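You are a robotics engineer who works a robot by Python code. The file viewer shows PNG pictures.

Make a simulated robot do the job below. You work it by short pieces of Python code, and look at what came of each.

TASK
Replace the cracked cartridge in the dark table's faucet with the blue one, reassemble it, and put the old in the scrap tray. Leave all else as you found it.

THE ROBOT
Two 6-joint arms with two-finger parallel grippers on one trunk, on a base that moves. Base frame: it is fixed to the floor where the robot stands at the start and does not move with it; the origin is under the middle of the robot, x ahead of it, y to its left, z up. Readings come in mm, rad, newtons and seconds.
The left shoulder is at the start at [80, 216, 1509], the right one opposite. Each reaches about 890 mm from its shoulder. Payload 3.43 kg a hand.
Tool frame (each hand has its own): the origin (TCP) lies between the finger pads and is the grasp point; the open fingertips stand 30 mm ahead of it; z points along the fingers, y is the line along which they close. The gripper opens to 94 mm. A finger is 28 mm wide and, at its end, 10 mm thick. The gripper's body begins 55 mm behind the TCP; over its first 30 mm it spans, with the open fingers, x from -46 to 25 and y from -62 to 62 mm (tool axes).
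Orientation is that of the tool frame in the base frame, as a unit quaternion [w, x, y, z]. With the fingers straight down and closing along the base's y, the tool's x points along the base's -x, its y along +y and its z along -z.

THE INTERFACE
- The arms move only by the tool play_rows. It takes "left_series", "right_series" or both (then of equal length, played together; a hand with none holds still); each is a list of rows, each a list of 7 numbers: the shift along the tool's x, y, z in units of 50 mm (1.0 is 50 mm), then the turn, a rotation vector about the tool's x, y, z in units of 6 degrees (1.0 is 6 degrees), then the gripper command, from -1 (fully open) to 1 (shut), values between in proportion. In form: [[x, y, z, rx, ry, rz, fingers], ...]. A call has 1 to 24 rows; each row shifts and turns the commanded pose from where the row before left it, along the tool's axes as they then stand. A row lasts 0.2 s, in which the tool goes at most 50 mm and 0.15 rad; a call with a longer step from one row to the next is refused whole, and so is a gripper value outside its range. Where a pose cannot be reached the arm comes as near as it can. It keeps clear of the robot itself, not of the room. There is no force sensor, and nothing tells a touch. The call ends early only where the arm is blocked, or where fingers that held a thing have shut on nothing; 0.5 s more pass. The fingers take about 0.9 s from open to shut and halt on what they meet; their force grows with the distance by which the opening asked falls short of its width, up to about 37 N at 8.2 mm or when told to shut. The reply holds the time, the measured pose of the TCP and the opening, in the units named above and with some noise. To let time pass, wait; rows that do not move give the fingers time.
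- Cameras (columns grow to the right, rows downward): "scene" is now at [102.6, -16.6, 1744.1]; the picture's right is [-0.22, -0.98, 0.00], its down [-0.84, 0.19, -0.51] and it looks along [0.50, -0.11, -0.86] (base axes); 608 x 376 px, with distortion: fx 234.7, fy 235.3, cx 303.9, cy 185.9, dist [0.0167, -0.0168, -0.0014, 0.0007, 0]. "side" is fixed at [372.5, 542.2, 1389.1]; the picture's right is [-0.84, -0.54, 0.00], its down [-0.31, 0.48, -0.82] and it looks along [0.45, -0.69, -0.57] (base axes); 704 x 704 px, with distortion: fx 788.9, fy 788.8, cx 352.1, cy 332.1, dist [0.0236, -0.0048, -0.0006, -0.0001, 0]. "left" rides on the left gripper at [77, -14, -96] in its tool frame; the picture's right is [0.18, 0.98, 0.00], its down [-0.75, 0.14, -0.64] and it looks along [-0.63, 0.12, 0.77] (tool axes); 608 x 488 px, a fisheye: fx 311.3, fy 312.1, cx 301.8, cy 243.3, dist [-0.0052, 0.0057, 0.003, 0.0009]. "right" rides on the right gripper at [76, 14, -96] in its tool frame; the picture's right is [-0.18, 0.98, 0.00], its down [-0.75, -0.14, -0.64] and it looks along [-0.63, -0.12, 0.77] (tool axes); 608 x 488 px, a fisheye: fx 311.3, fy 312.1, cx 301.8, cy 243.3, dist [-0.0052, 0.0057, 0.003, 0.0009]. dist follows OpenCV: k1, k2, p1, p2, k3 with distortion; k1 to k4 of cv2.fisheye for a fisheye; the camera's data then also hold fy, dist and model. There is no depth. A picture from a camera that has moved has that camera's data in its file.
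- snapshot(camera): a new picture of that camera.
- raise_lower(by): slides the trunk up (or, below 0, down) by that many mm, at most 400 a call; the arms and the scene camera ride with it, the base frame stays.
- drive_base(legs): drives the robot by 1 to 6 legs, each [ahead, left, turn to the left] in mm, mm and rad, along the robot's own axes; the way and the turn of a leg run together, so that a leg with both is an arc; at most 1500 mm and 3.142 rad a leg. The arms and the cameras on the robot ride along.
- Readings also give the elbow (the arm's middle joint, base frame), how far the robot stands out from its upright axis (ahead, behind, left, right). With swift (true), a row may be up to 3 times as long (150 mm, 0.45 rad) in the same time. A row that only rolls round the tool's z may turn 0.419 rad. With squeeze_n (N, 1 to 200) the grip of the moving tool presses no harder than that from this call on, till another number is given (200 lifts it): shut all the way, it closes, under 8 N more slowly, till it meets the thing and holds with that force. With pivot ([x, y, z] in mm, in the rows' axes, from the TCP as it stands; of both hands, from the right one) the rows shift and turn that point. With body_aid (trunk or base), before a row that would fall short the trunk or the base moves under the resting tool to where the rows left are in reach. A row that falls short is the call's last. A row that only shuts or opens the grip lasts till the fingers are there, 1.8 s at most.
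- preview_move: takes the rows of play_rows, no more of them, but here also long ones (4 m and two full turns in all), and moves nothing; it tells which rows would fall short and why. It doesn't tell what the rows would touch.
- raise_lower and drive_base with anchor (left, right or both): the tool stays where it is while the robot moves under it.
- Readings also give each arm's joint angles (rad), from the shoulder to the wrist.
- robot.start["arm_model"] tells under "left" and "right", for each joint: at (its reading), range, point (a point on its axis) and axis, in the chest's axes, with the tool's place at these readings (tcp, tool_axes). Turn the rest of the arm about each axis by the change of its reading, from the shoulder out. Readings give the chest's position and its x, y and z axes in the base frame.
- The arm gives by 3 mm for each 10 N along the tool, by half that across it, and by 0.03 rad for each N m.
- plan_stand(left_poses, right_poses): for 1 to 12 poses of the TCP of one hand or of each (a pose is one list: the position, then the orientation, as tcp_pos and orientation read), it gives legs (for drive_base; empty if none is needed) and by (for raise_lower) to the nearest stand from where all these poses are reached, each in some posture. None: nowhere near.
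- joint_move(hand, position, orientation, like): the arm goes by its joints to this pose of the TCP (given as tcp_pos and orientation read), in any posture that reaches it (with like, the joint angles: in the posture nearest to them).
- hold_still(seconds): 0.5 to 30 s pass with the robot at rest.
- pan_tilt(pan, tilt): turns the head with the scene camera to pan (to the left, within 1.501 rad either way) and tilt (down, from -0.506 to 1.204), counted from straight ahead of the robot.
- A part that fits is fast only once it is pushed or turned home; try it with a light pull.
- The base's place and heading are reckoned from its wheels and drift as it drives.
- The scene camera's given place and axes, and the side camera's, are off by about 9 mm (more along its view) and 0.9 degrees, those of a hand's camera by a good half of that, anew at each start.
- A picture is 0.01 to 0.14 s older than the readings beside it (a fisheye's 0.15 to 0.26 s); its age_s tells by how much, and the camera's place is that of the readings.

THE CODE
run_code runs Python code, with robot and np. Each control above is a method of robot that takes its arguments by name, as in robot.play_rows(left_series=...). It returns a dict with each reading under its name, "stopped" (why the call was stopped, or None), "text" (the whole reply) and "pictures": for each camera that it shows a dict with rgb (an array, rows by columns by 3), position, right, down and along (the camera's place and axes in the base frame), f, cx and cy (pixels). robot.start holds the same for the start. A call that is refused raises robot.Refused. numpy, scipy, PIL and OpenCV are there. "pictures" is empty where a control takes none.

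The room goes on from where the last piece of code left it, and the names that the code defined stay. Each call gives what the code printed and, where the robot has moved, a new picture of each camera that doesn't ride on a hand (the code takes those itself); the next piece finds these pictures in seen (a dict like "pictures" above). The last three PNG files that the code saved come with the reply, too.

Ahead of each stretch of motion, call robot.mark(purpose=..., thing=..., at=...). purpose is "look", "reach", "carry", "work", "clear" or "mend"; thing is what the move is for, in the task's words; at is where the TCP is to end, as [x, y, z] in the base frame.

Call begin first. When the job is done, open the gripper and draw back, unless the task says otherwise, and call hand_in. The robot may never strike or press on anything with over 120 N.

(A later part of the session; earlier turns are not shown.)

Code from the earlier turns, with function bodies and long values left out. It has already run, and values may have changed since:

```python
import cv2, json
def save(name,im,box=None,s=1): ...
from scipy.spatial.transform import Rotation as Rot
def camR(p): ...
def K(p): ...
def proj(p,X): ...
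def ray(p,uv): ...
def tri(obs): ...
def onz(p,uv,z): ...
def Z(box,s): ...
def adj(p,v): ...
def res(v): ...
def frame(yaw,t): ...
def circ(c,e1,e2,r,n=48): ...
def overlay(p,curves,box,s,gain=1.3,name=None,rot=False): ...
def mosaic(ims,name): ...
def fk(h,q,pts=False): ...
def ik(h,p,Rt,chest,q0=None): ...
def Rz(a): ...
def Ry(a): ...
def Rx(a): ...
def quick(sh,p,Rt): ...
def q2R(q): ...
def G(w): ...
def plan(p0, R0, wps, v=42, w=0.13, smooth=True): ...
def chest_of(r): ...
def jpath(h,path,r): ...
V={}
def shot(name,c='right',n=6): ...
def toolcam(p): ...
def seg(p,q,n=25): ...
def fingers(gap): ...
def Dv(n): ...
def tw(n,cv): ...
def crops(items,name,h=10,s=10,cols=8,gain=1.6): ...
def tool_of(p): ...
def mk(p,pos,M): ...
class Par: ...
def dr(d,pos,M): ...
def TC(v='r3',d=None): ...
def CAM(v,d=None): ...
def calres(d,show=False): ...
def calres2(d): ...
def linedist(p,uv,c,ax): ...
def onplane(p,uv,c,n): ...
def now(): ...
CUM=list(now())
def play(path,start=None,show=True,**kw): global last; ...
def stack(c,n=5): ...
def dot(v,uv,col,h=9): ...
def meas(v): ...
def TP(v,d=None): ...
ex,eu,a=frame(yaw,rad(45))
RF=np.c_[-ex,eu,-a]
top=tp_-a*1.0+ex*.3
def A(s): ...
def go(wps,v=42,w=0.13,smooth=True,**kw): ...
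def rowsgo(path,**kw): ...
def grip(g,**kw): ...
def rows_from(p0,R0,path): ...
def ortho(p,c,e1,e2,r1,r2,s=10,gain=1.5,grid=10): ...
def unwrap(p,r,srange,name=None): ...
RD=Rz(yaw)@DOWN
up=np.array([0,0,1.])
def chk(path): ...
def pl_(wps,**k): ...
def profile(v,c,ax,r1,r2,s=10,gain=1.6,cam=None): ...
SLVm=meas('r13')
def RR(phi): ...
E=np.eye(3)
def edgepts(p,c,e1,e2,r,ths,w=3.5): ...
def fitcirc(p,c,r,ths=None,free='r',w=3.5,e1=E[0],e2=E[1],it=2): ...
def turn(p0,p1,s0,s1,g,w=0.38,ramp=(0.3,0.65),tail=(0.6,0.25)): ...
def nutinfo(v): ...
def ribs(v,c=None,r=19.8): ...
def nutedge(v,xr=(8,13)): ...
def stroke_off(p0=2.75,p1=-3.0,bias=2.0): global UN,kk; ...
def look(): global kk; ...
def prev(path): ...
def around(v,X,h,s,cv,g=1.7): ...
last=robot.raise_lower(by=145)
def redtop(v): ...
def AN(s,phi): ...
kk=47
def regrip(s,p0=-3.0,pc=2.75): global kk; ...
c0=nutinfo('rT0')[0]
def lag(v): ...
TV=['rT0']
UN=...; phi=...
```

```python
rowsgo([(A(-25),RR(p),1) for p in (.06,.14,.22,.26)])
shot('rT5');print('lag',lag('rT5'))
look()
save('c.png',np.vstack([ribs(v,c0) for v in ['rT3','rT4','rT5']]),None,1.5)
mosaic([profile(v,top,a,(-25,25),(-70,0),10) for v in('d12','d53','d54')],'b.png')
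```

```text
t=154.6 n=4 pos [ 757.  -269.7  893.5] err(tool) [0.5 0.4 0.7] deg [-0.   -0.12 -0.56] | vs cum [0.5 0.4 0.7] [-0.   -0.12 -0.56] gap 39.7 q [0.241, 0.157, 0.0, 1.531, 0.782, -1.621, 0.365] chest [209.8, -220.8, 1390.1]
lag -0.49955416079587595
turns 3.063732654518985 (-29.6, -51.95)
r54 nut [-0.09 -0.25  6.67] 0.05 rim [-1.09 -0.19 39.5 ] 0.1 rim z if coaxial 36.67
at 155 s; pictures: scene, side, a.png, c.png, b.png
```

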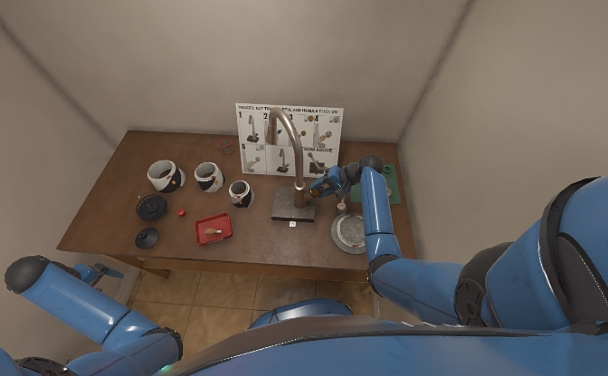

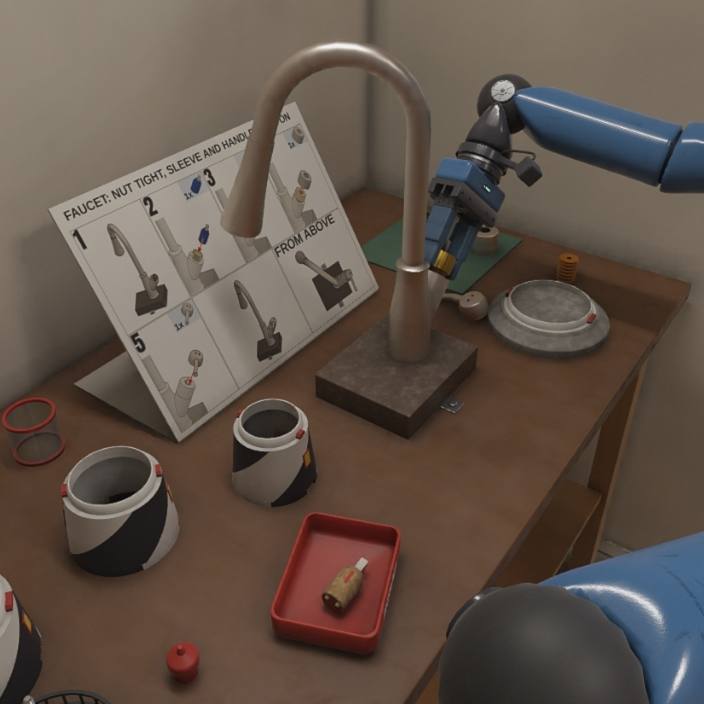

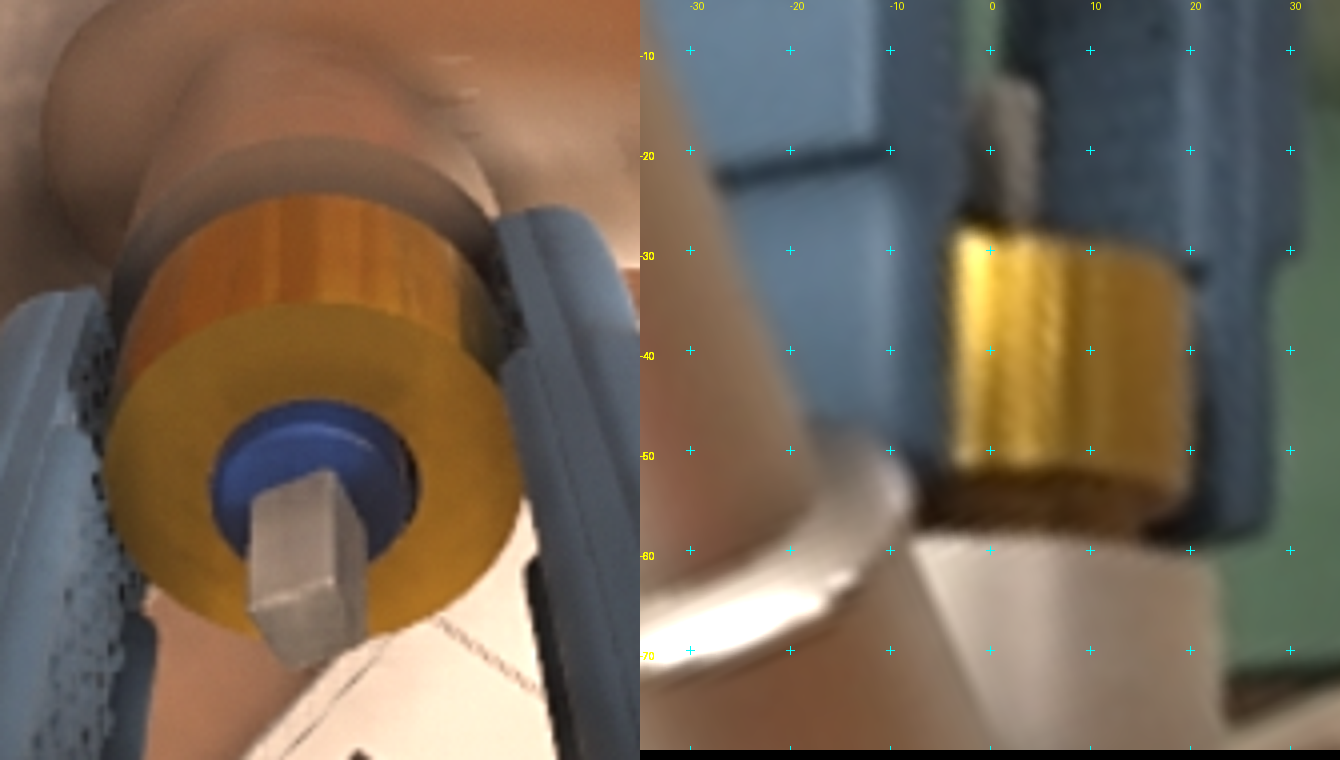

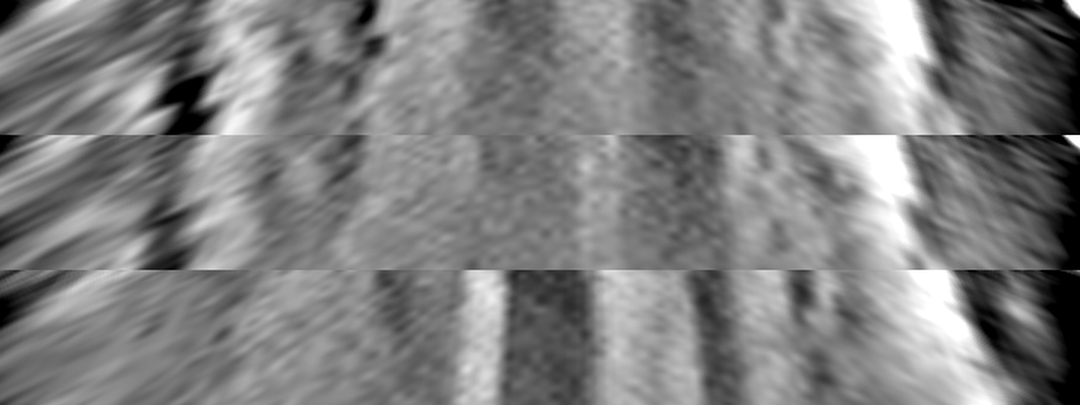

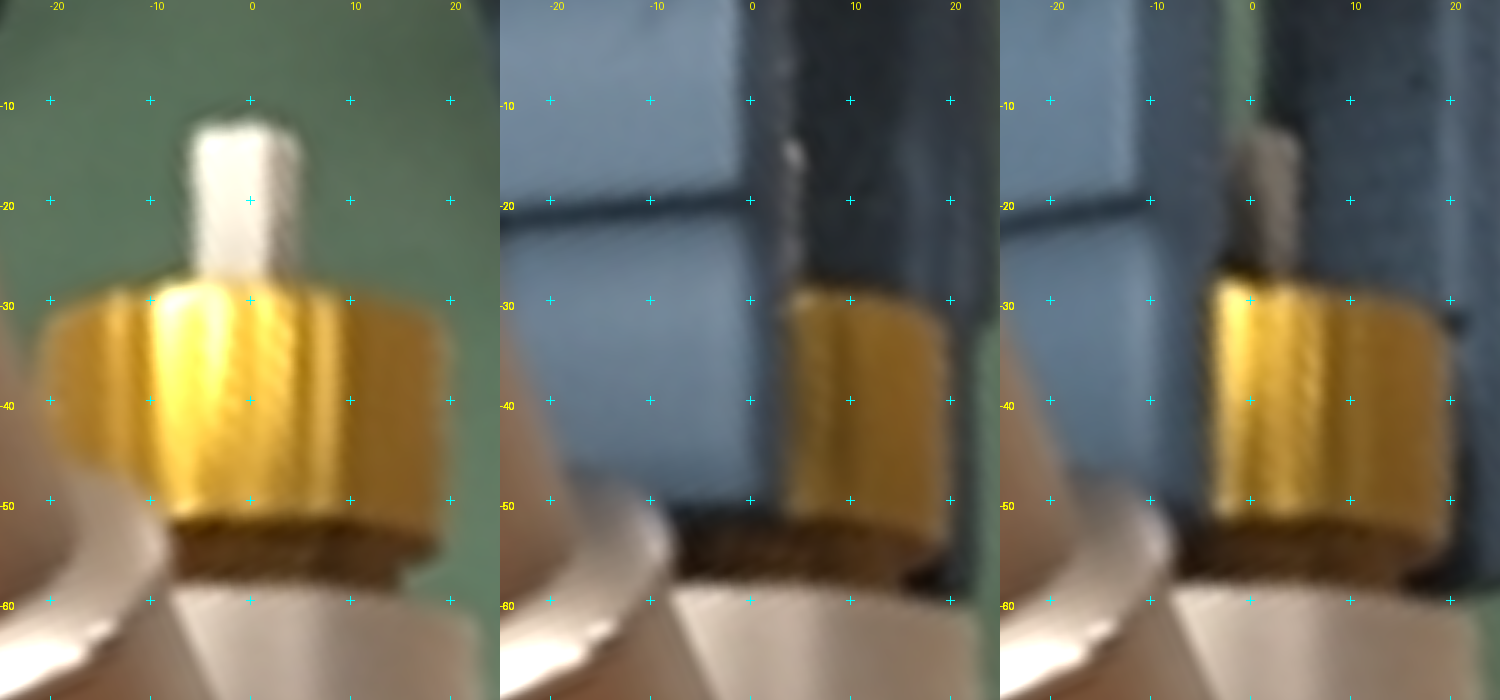

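```python
robot.mark(purpose='clear',thing='faucet nut',at=A(32).tolist())
SG=SLVm[0]+RD@np.array([-0.2,-0.2,0.3])
path=[(CUM[0].copy(),CUM[1].copy(),G(50))]+pl_([(A(32),RR(.15),G(56),18)])[:-1]
rowsgo(path)
shot('r55');shot('d55','side');print(nutedge('d55'))
robot.mark(purpose='reach',thing='faucet sleeve',at=SG.tolist())
path=pl_([(A(36),RR(.12),G(56),18),(SG+up*55,RD,G(56),40),(SG+up*6,RD,G(56),18),(SG,RD,G(56),6)])
assert chk(path)
rowsgo(path)
shot('r56');c,r,e=fitcirc(TC('r56'),[0,0,-2],9.65,w=7,free='z',it=3);print(c,e,fitcirc(TC('r12'),[0,0,-2],9.65,w=7,free='z',it=3))
overlay(TC('r56'),[circ(c,E[0],E[1],r)],(205,100,405,300),4,2,'c.png')
mosaic([overlay(TC(v),[],(235,80,375,220),5.5,1.7) for v in('r14','r55')],'a.png')
```

```text
t=156.6 n=5 pos [ 755.4 -305.9  930.2] err(tool) [0.3 0.8 0.2] deg [-0.14  0.   -0.18] | vs cum [0.3 0.8 0.2] [-0.14  0.   -0.18] gap 55.7 q [0.332, 0.157, 0.0, 1.644, 0.805, -1.763, 0.293] chest [209.8, -220.7, 1390.0]
(-29.55, -51.95)
n 13 wrist -1.83 roll -0.22 0.27 elbow q 0.92 err 0.0 elbow z 1039.0
t=159.7 n=13 pos [ 816.  -547.4  778. ] err(tool) [-1.1 -0.1 -0.2] deg [ 0.16  0.27 -0.23] | vs cum [-1.1 -0.1 -0.2] [ 0.16  0.27 -0.23] gap 55.7 q [0.51, 0.459, 0.0, 0.909, -0.002, -1.372, -0.227] chest [209.8, -220.7, 1390.0]
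[ 0.52 -0.84 -2.13] 0.04 (array([-0.23,  0.03, -2.5 ]), 9.65, 0.04)
at 160 s; pictures: scene, side, c.png, a.png
```

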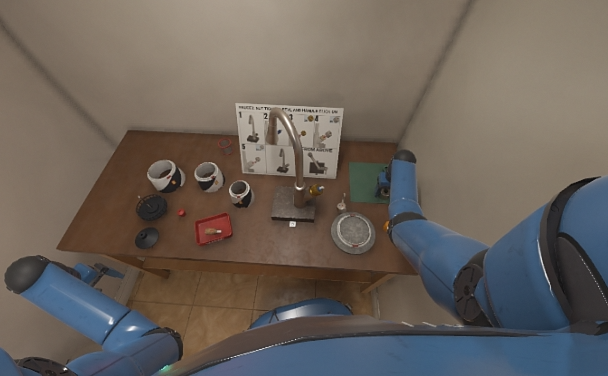

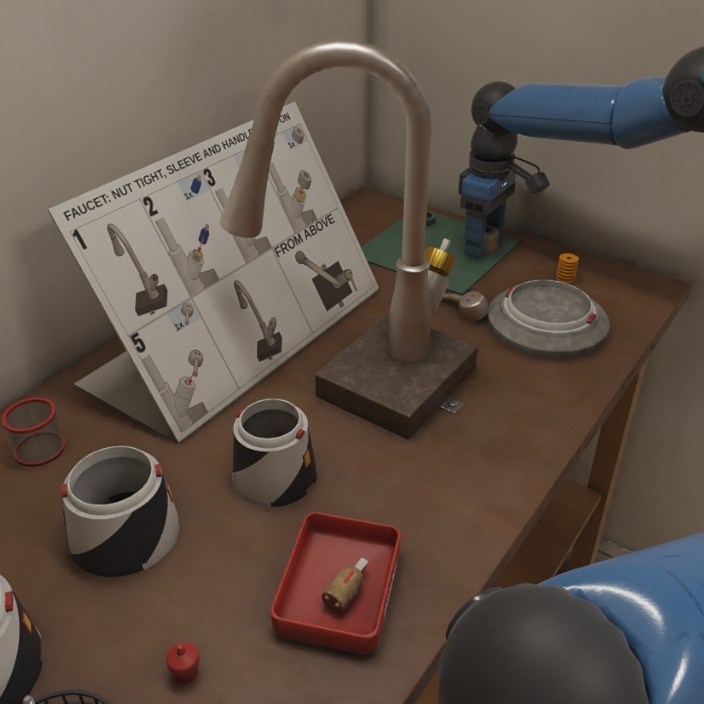

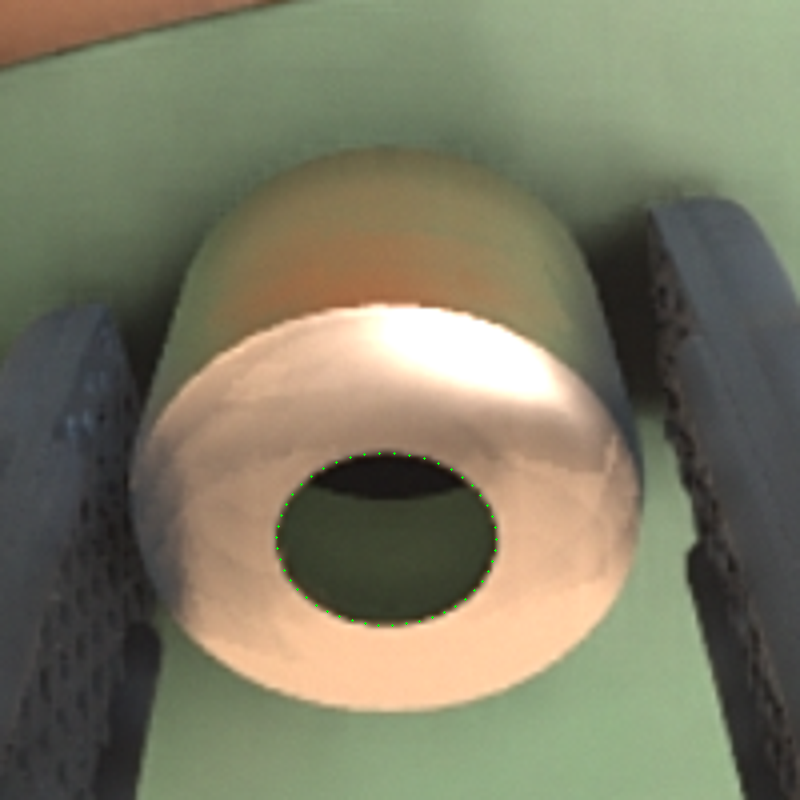

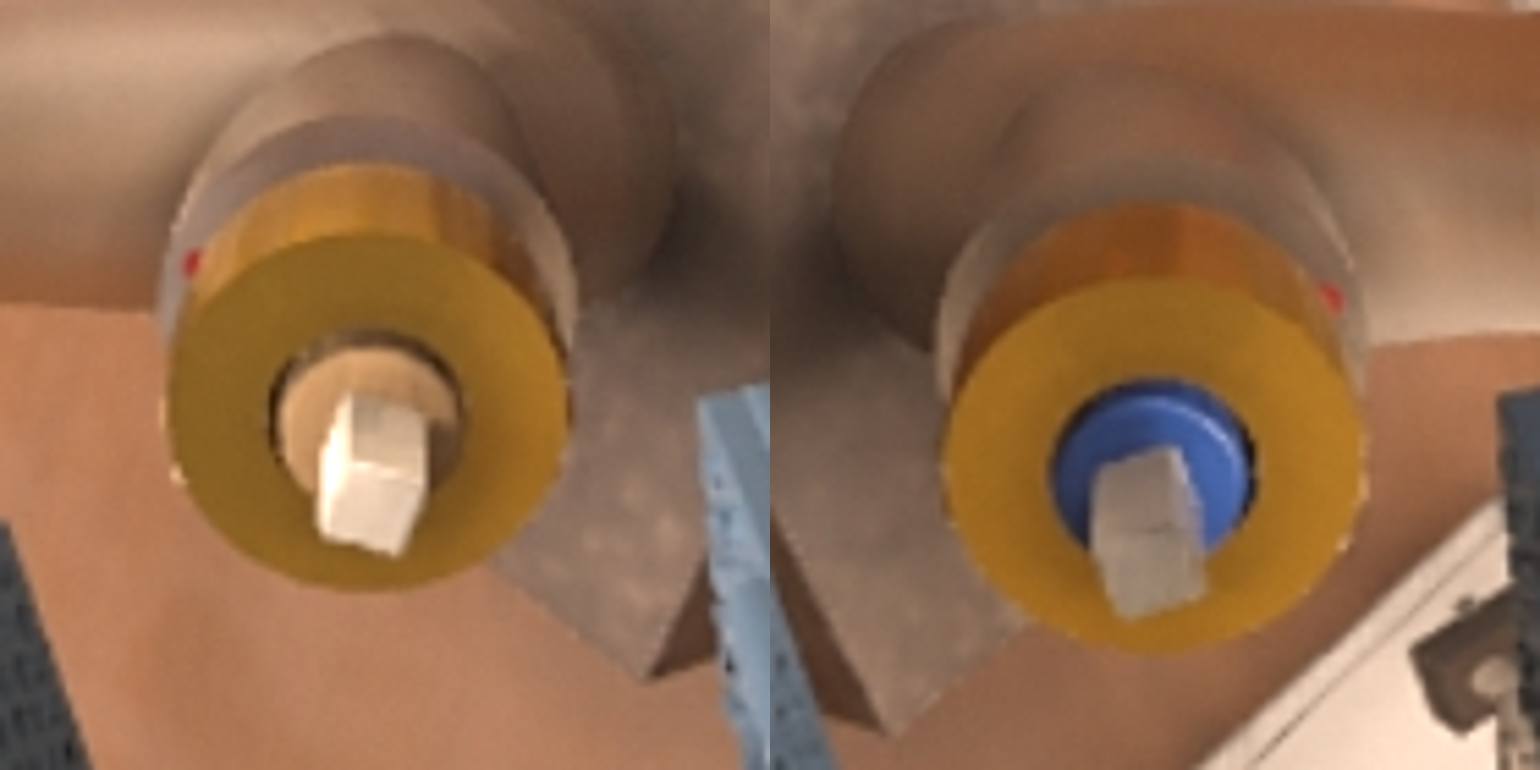

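```python
grip(1);assert abs(last['right_finger_gap']-45.7)<1
robot.mark(purpose='carry',thing='faucet sleeve',at=A(-28.5).tolist())
path=pl_([(SG+up*42,RD,1,20),(A(40),RF,1,38),(A(9),RF,1,11)])
assert chk(path)
rowsgo(path)
shot('r57');shot('d57','side')
def slv(v):
    c=fitcirc(TC(v),[0,0,-2],9.65,w=5,free='z',ths=np.r_[-130:131:6]);cb=fitcirc(TC(v),[0,0,34],23.9,np.r_[-75:76:5],free='n',w=3)
    sm=(meas(v)[0]-top)@a
    print(v,'hole',c,'bottom',cb,'s',round(sm,2));return c[0],cb[0],sm
slv('r10');c,cb,sm=slv('r57')
cr=fitcirc(TC('r57'),[0,0,63+sm],23.9,np.r_[-65:66:5],w=5,free='n');print('rim',cr,RF.T@(meas('r57')[0]-top))
mosaic([overlay(TC('r57'),[circ(cr[0],E[0],E[1],23.9)],(230,80,380,280),5,1.7),profile('d57',top,a,(-35,35),(-70,30),10)],'a.png')
```

```text
t=160.9 n=1 pos [ 816.1 -547.4  777.5] err(tool) [-1.3 -0.1  0.3] deg [ 0.24  0.29 -0.22] | vs cum [-1.3 -0.1  0.3] [ 0.24  0.29 -0.22] gap 45.7 q [0.51, 0.461, 0.0, 0.906, -0.003, -1.368, -0.227] chest [209.9, -220.8, 1390.0]
n 14 wrist -1.83 roll -0.22 0.14 elbow q 0.96 err 0.0 elbow z 1038.0
t=164.1 n=14 pos [ 754.5 -294.1  918.1] err(tool) [1.7 0.6 0. ] deg [-0.01  0.09 -0.05] | vs cum [1.7 0.6 0. ] [-0.01  0.09 -0.05] gap 45.5 q [0.3, 0.154, 0.0, 1.609, 0.794, -1.717, 0.127] chest [209.8, -220.7, 1390.1]
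r10 hole (array([-0.46, -0.02, -2.15]), 9.65, 0.04) bottom (array([-1.22, -0.19, 34.  ]), 23.9, 0.08) s -28.03
r57 hole (array([ 1.16,  0.03, -3.57]), 9.65, 0.06) bottom (array([-0.28, -0.26, 34.  ]), 23.9, 0.05) s 8.67
rim (array([-2.29, -0.17, 71.67]), 23.9, 0.19) [ 1.361  0.222 -8.674]
at 164 s; pictures: scene, side, a.png
```

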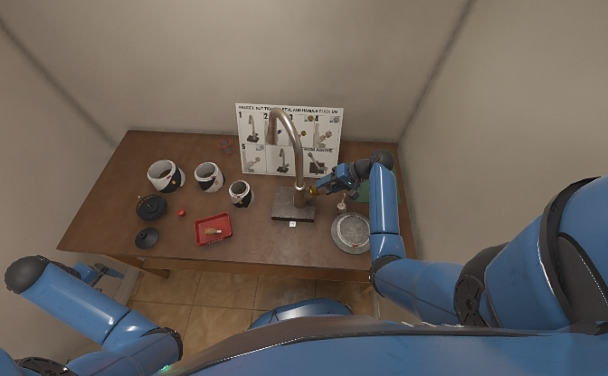

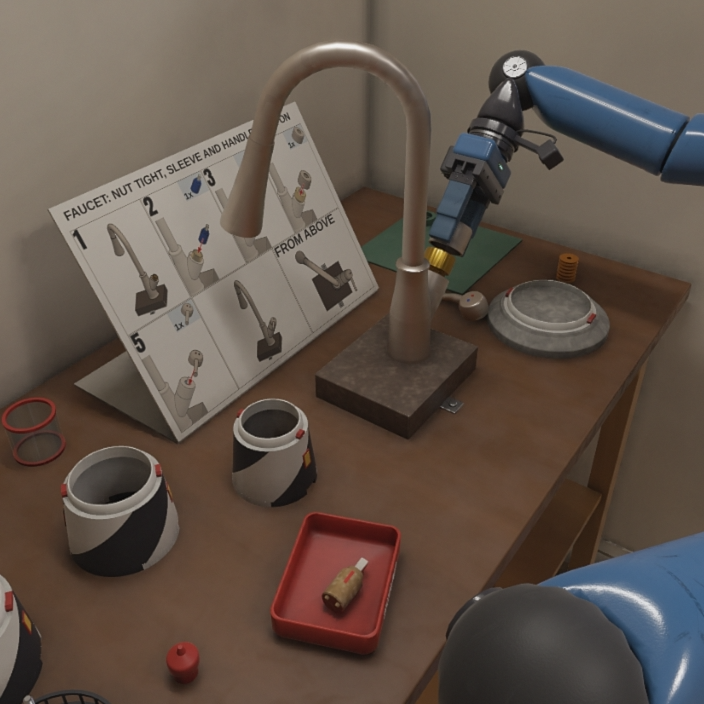

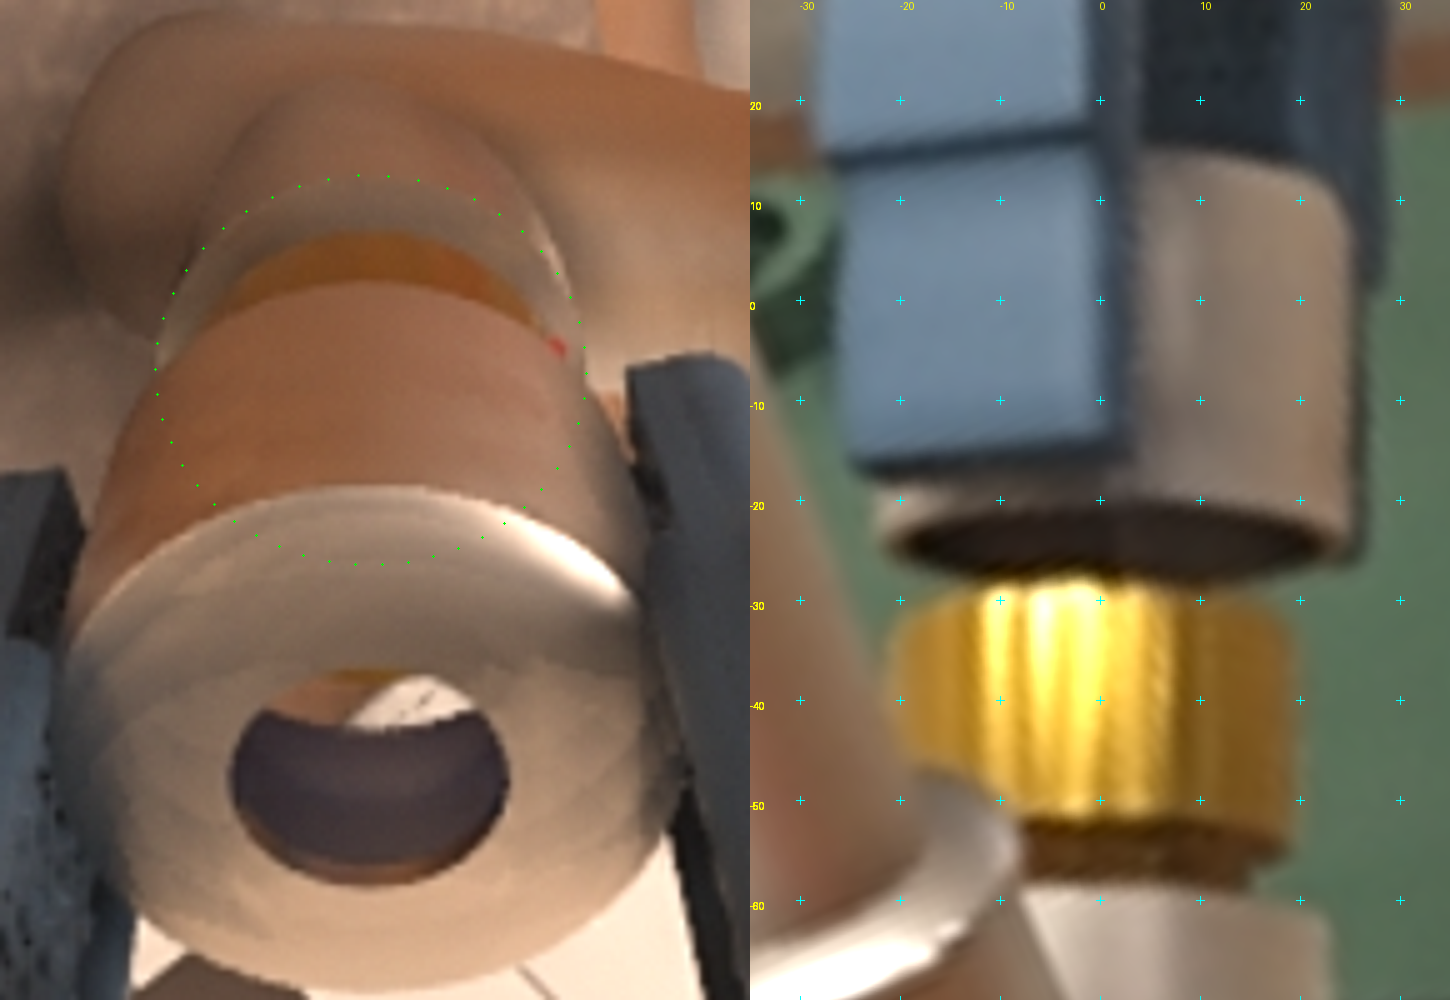

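```python
CUM[0]=CUM[0]-RF@np.array([-2.0,0,0])
rowsgo([(A(s),RF,1) for s in (6.5,4)])
shot('r58');shot('d58','side');c,cb,sm=slv('r58')
cr=fitcirc(TC('r58'),[-1,0,63+sm],23.9,np.r_[-65:66:5],w=4,free='n');cn=fitcirc(TC('r58'),[-1,0,54.8+sm],20,np.r_[-40:41:4],w=4,free='n');print('rim',cr,cn,RF.T@(meas('r58')[0]-top))
dx=(cr[0][0]+cn[0][0])/2-cb[0];print('dx',dx)
mosaic([overlay(TC('r58'),[circ(cr[0],E[0],E[1],23.9)],(230,80,380,280),5,1.7),profile('d58',top,a,(-35,35),(-70,30),10)],'a.png')
if abs(dx)<1.1:
    CUM[0]=CUM[0]-RF@np.array([dx*.6,0,0])
    robot.mark(purpose='work',thing='faucet sleeve',at=A(-28.5).tolist())
    rowsgo([(A(s),RF,1) for s in (2,0,-2.5,-5,-8)])
    shot('r59');c,cb,sm=slv('r59')
    if sm<-6 and c[2]>-5:
        rowsgo([(A(s),RF,1) for s in (-13,-19,-24,-27,-29,-31,-33,-34.5)])
    shot('r60');shot('d60','side');slv('r60')
    mosaic([overlay(TC(v),[],(230,100,380,300),5,1.7) for v in('r10','r60')],'b.png');mosaic([profile(v,top,a,(-35,35),(-80,0),10) for v in('d9','d60')],'c.png')
```

```text
t=164.9 n=2 pos [ 758.  -290.9  914.7] err(tool) [-1.7  0.5 -0.2] deg [ 0.05  0.1  -0.08] | vs cum [-1.7  0.5 -0.2] [ 0.05  0.1  -0.08] gap 45.5 q [0.29, 0.161, 0.0, 1.588, 0.791, -1.702, 0.124] chest [209.9, -220.8, 1390.0]
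r58 hole (array([ 1.04,  0.01, -3.44]), 9.65, 0.05) bottom (array([-0.26, -0.21, 34.  ]), 23.9, 0.08) s 3.92
rim (array([ 0.65,  0.02, 66.92]), 23.9, 0.15) (array([ 1.15,  0.17, 58.72]), 20.0, 0.07) [-1.713  0.131 -3.924]
dx 1.16
at 165 s; pictures: scene, side, a.png
```

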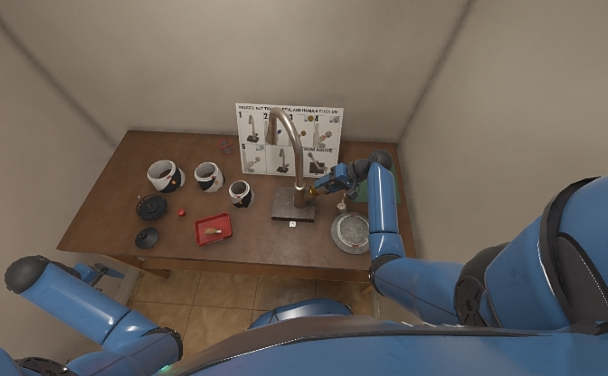

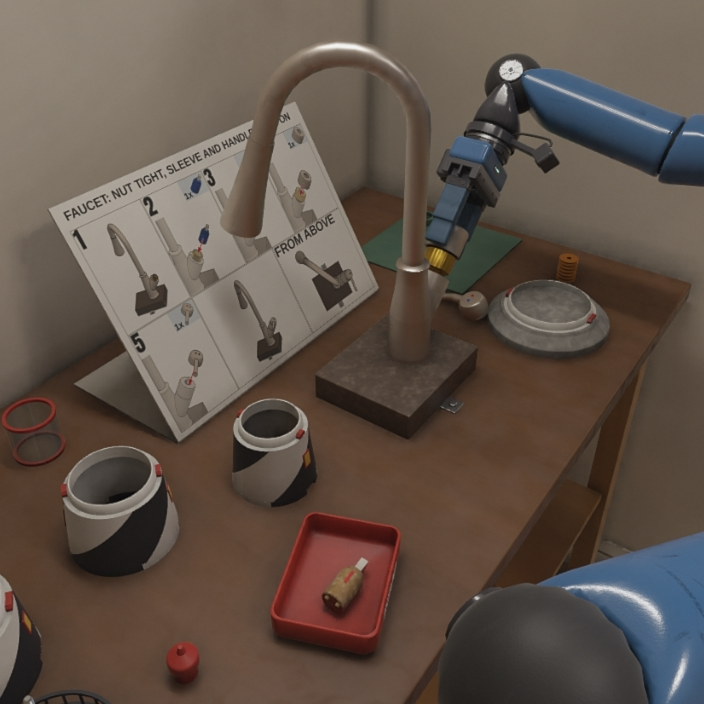

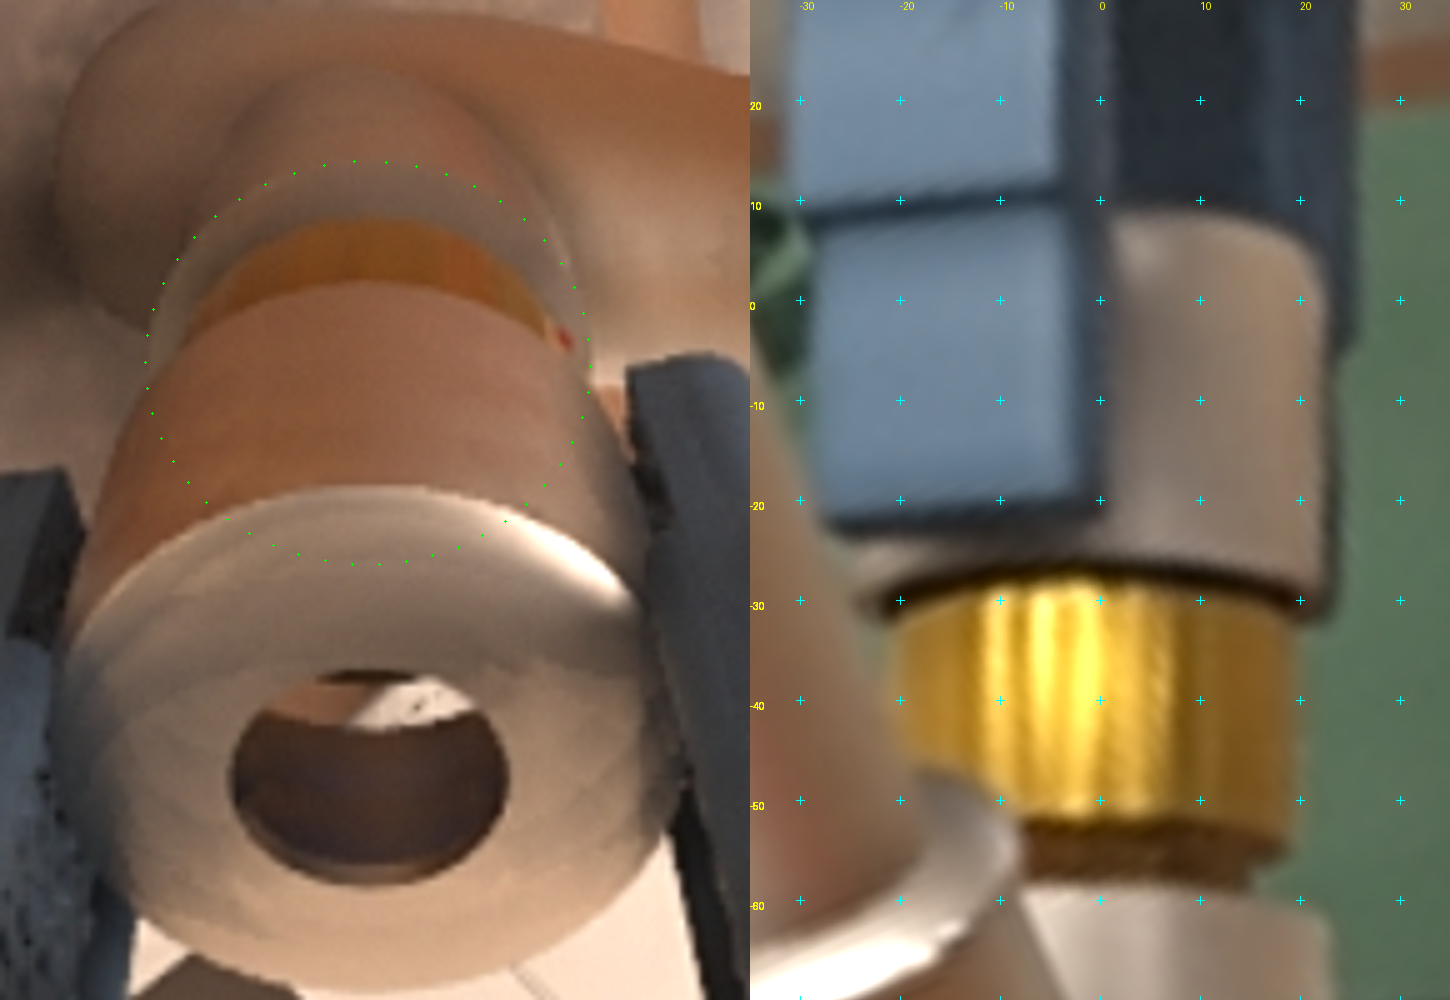

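```python
CUM[0]=CUM[0]-RF@np.array([0.5,0,0])
robot.mark(purpose='work',thing='faucet sleeve',at=A(-28.5).tolist())
rowsgo([(A(s),RF,1) for s in (2,0,-2.5,-5,-8)])
shot('r59');c,cb,sm=slv('r59')
if sm<-6 and c[2]>-5.5:
    rowsgo([(A(s),RF,1) for s in (-13,-19,-24,-27,-29,-31,-33,-34.5,-35)])
shot('r60');shot('d60','side');slv('r60')
mosaic([overlay(TC(v),[],(230,100,380,300),5,1.7) for v in('r10','r60')],'b.png');mosaic([profile(v,top,a,(-35,35),(-80,0),10) for v in('d9','d60')],'c.png')
```

```text
t=166.9 n=5 pos [ 758.6 -280.4  904.4] err(tool) [-1.7  0.7  2.5] deg [ 0.12  0.19 -0.04] | vs cum [-1.7  0.7  2.5] [ 0.12  0.19 -0.04] gap 45.5 q [0.271, 0.159, 0.0, 1.56, 0.789, -1.669, 0.115] chest [209.9, -220.3, 1390.1]
r59 hole (array([ 0.86, -0.01, -3.23]), 9.65, 0.04) bottom (array([-0.27, -0.25, 34.  ]), 23.9, 0.04) s -10.24
t=169.2 n=9 pos [ 757.1 -267.4  890.4] err(tool) [ 0.5 -0.1 -5.5] deg [-0.16  0.04 -0.13] | vs cum [ 0.5 -0.1 -5.5] [-0.16  0.04 -0.13] gap 45.3 q [0.234, 0.164, 0.0, 1.51, 0.784, -1.606, 0.108] chest [207.9, -221.9, 1390.2]
r60 hole (array([ 0.74, -0.04, -3.09]), 9.65, 0.03) bottom (array([-0.29, -0.21, 34.  ]), 23.9, 0.07) s -29.16
at 169 s; pictures: scene, side, b.png, c.png
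```

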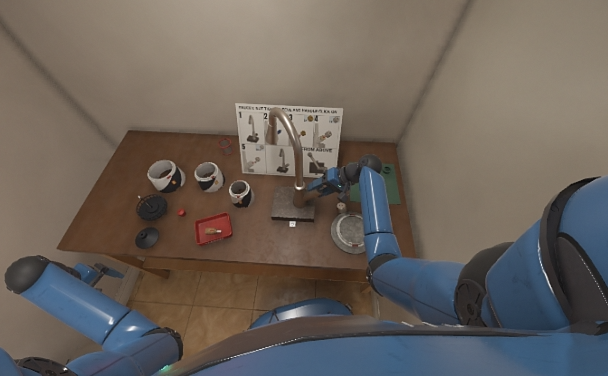

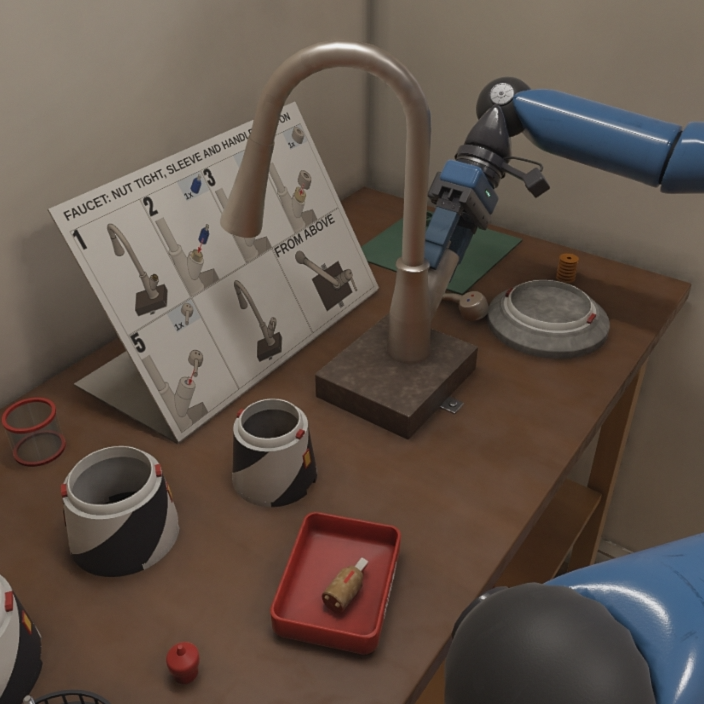

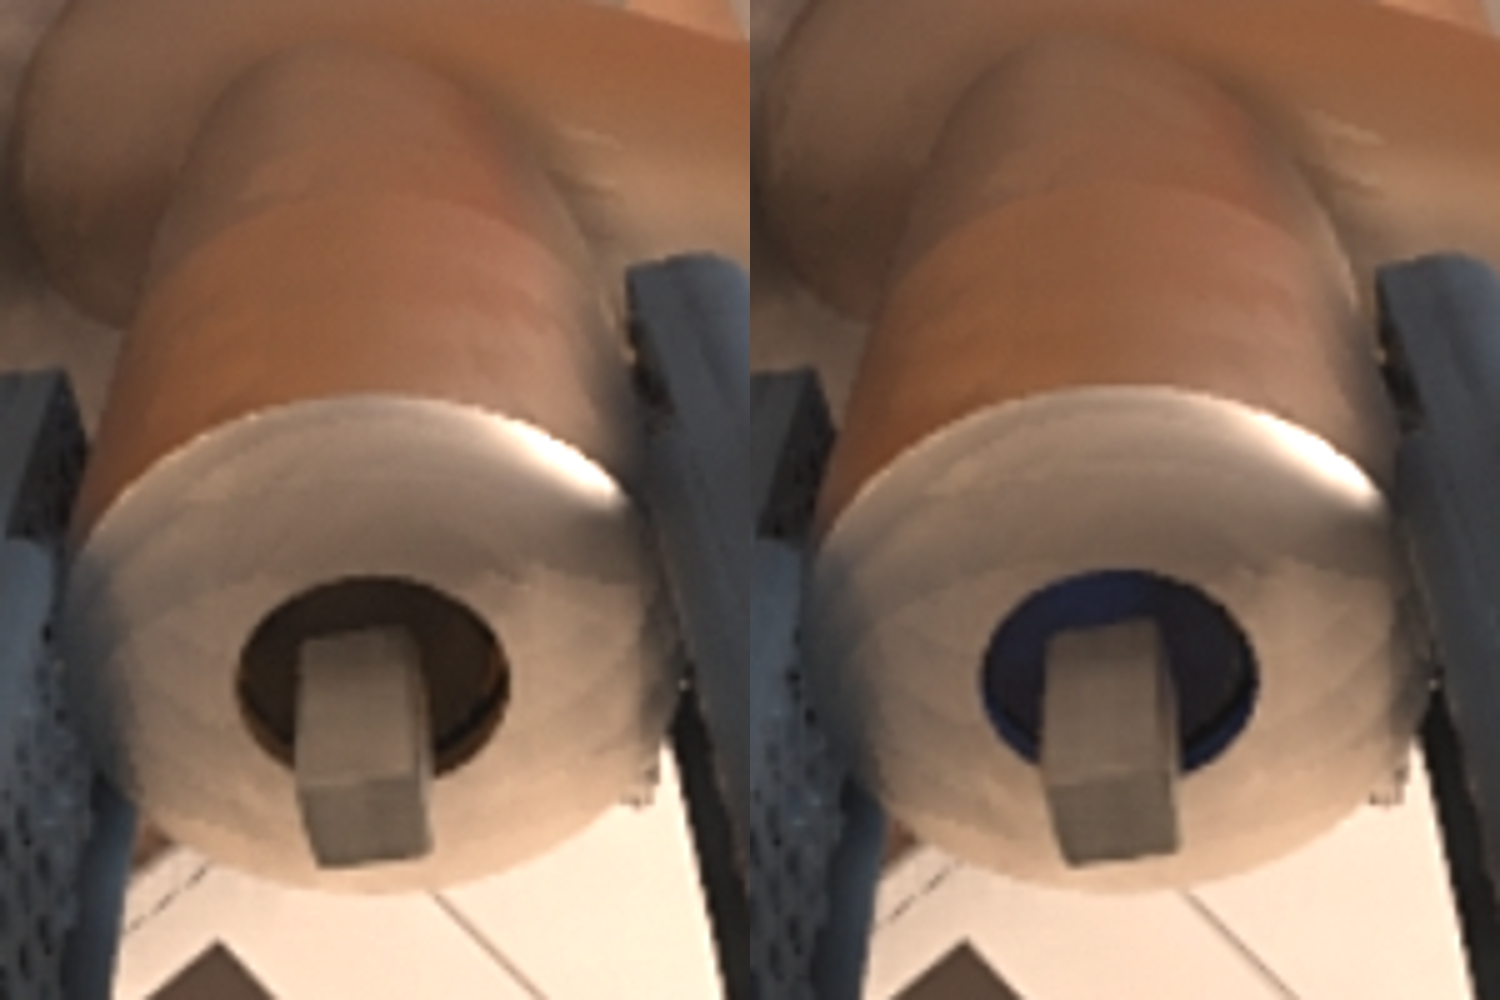

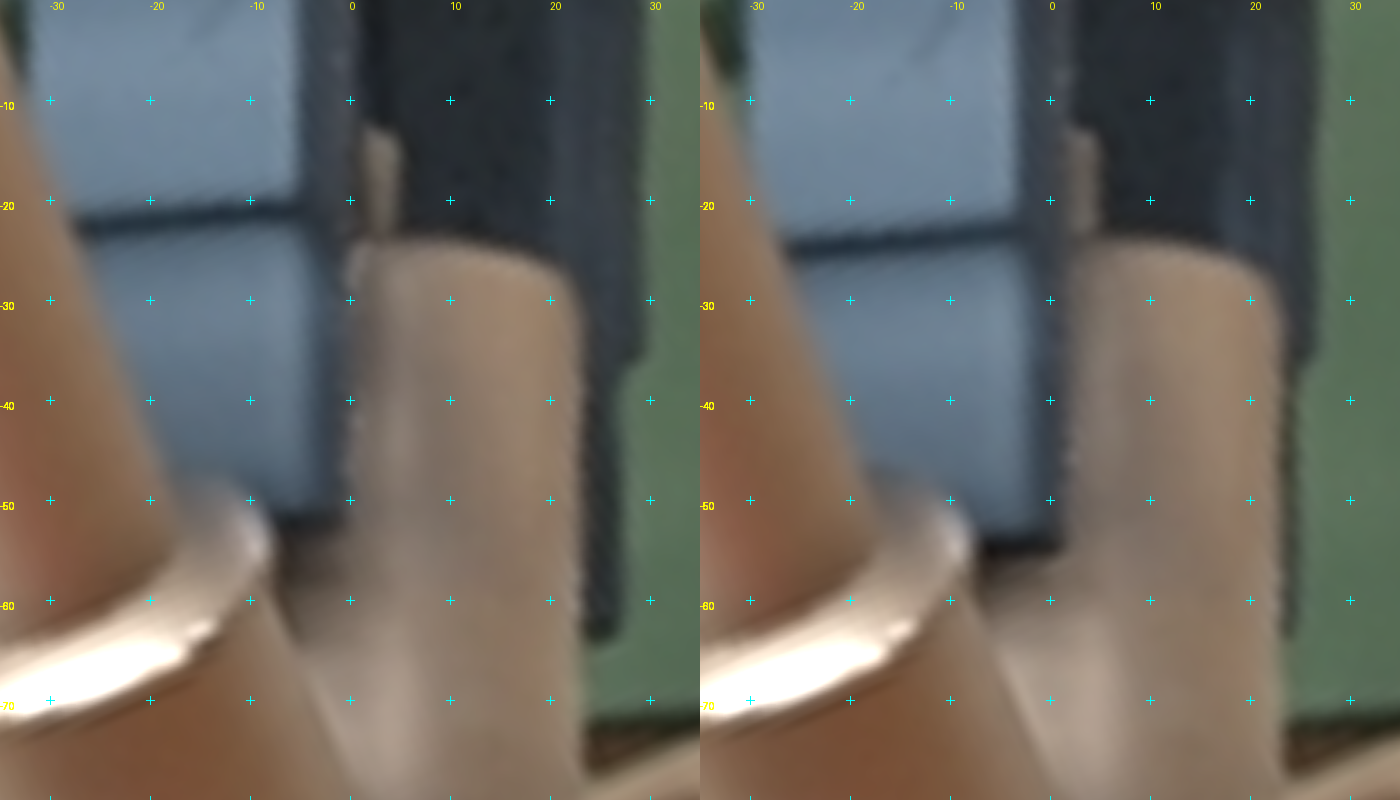

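```python
rowsgo([(A(s),RF,1) for s in (-32,-29,-27.8,-27)])
shot('r61');shot('d61','side');slv('r61')
def shift(v1,v2,box):
    f=lambda v:V[v]['rgb'].mean(2).astype(np.float32)
    t=f(v1)[box[1]:box[3],box[0]:box[2]];W=np.float32([[1,0,box[0]],[0,1,box[1]]])
    cc,W=cv2.findTransformECC(np.ascontiguousarray(t),f(v2),W,cv2.MOTION_TRANSLATION,(3,100,1e-6),None,1);return (W[:,2]-box[:2]).round(2),round(cc,3)
print('stem',shift('r60','r61',(283,240,322,277)),'side finger',shift('d60','d61',(430,222,462,258)))
mosaic([overlay(TC(v),[],(230,100,380,300),5,1.7) for v in('r60','r61')],'b.png');mosaic([profile(v,top,a,(-35,35),(-80,0),10) for v in('d60','d61')],'c.png')
```

```text
t=170.2 n=4 pos [ 757.  -267.5  890.4] err(tool) [ 0.5 -0.1  2.5] deg [-0.12  0.06 -0.1 ] | vs cum [ 0.5 -0.1  2.5] [-0.12  0.06 -0.1 ] gap 45.3 q [0.237, 0.157, 0.0, 1.522, 0.785, -1.611, 0.11] chest [210.1, -219.3, 1390.5]
r61 hole (array([ 0.7 , -0.05, -3.06]), 9.65, 0.04) bottom (array([-0.32, -0.29, 34.  ]), 23.9, 0.11) s -29.17
stem (array([-0.18,  0.11]), 0.997) side finger (array([0.01, 0.  ]), 0.999)
at 170 s; pictures: scene, side, b.png, c.png
```

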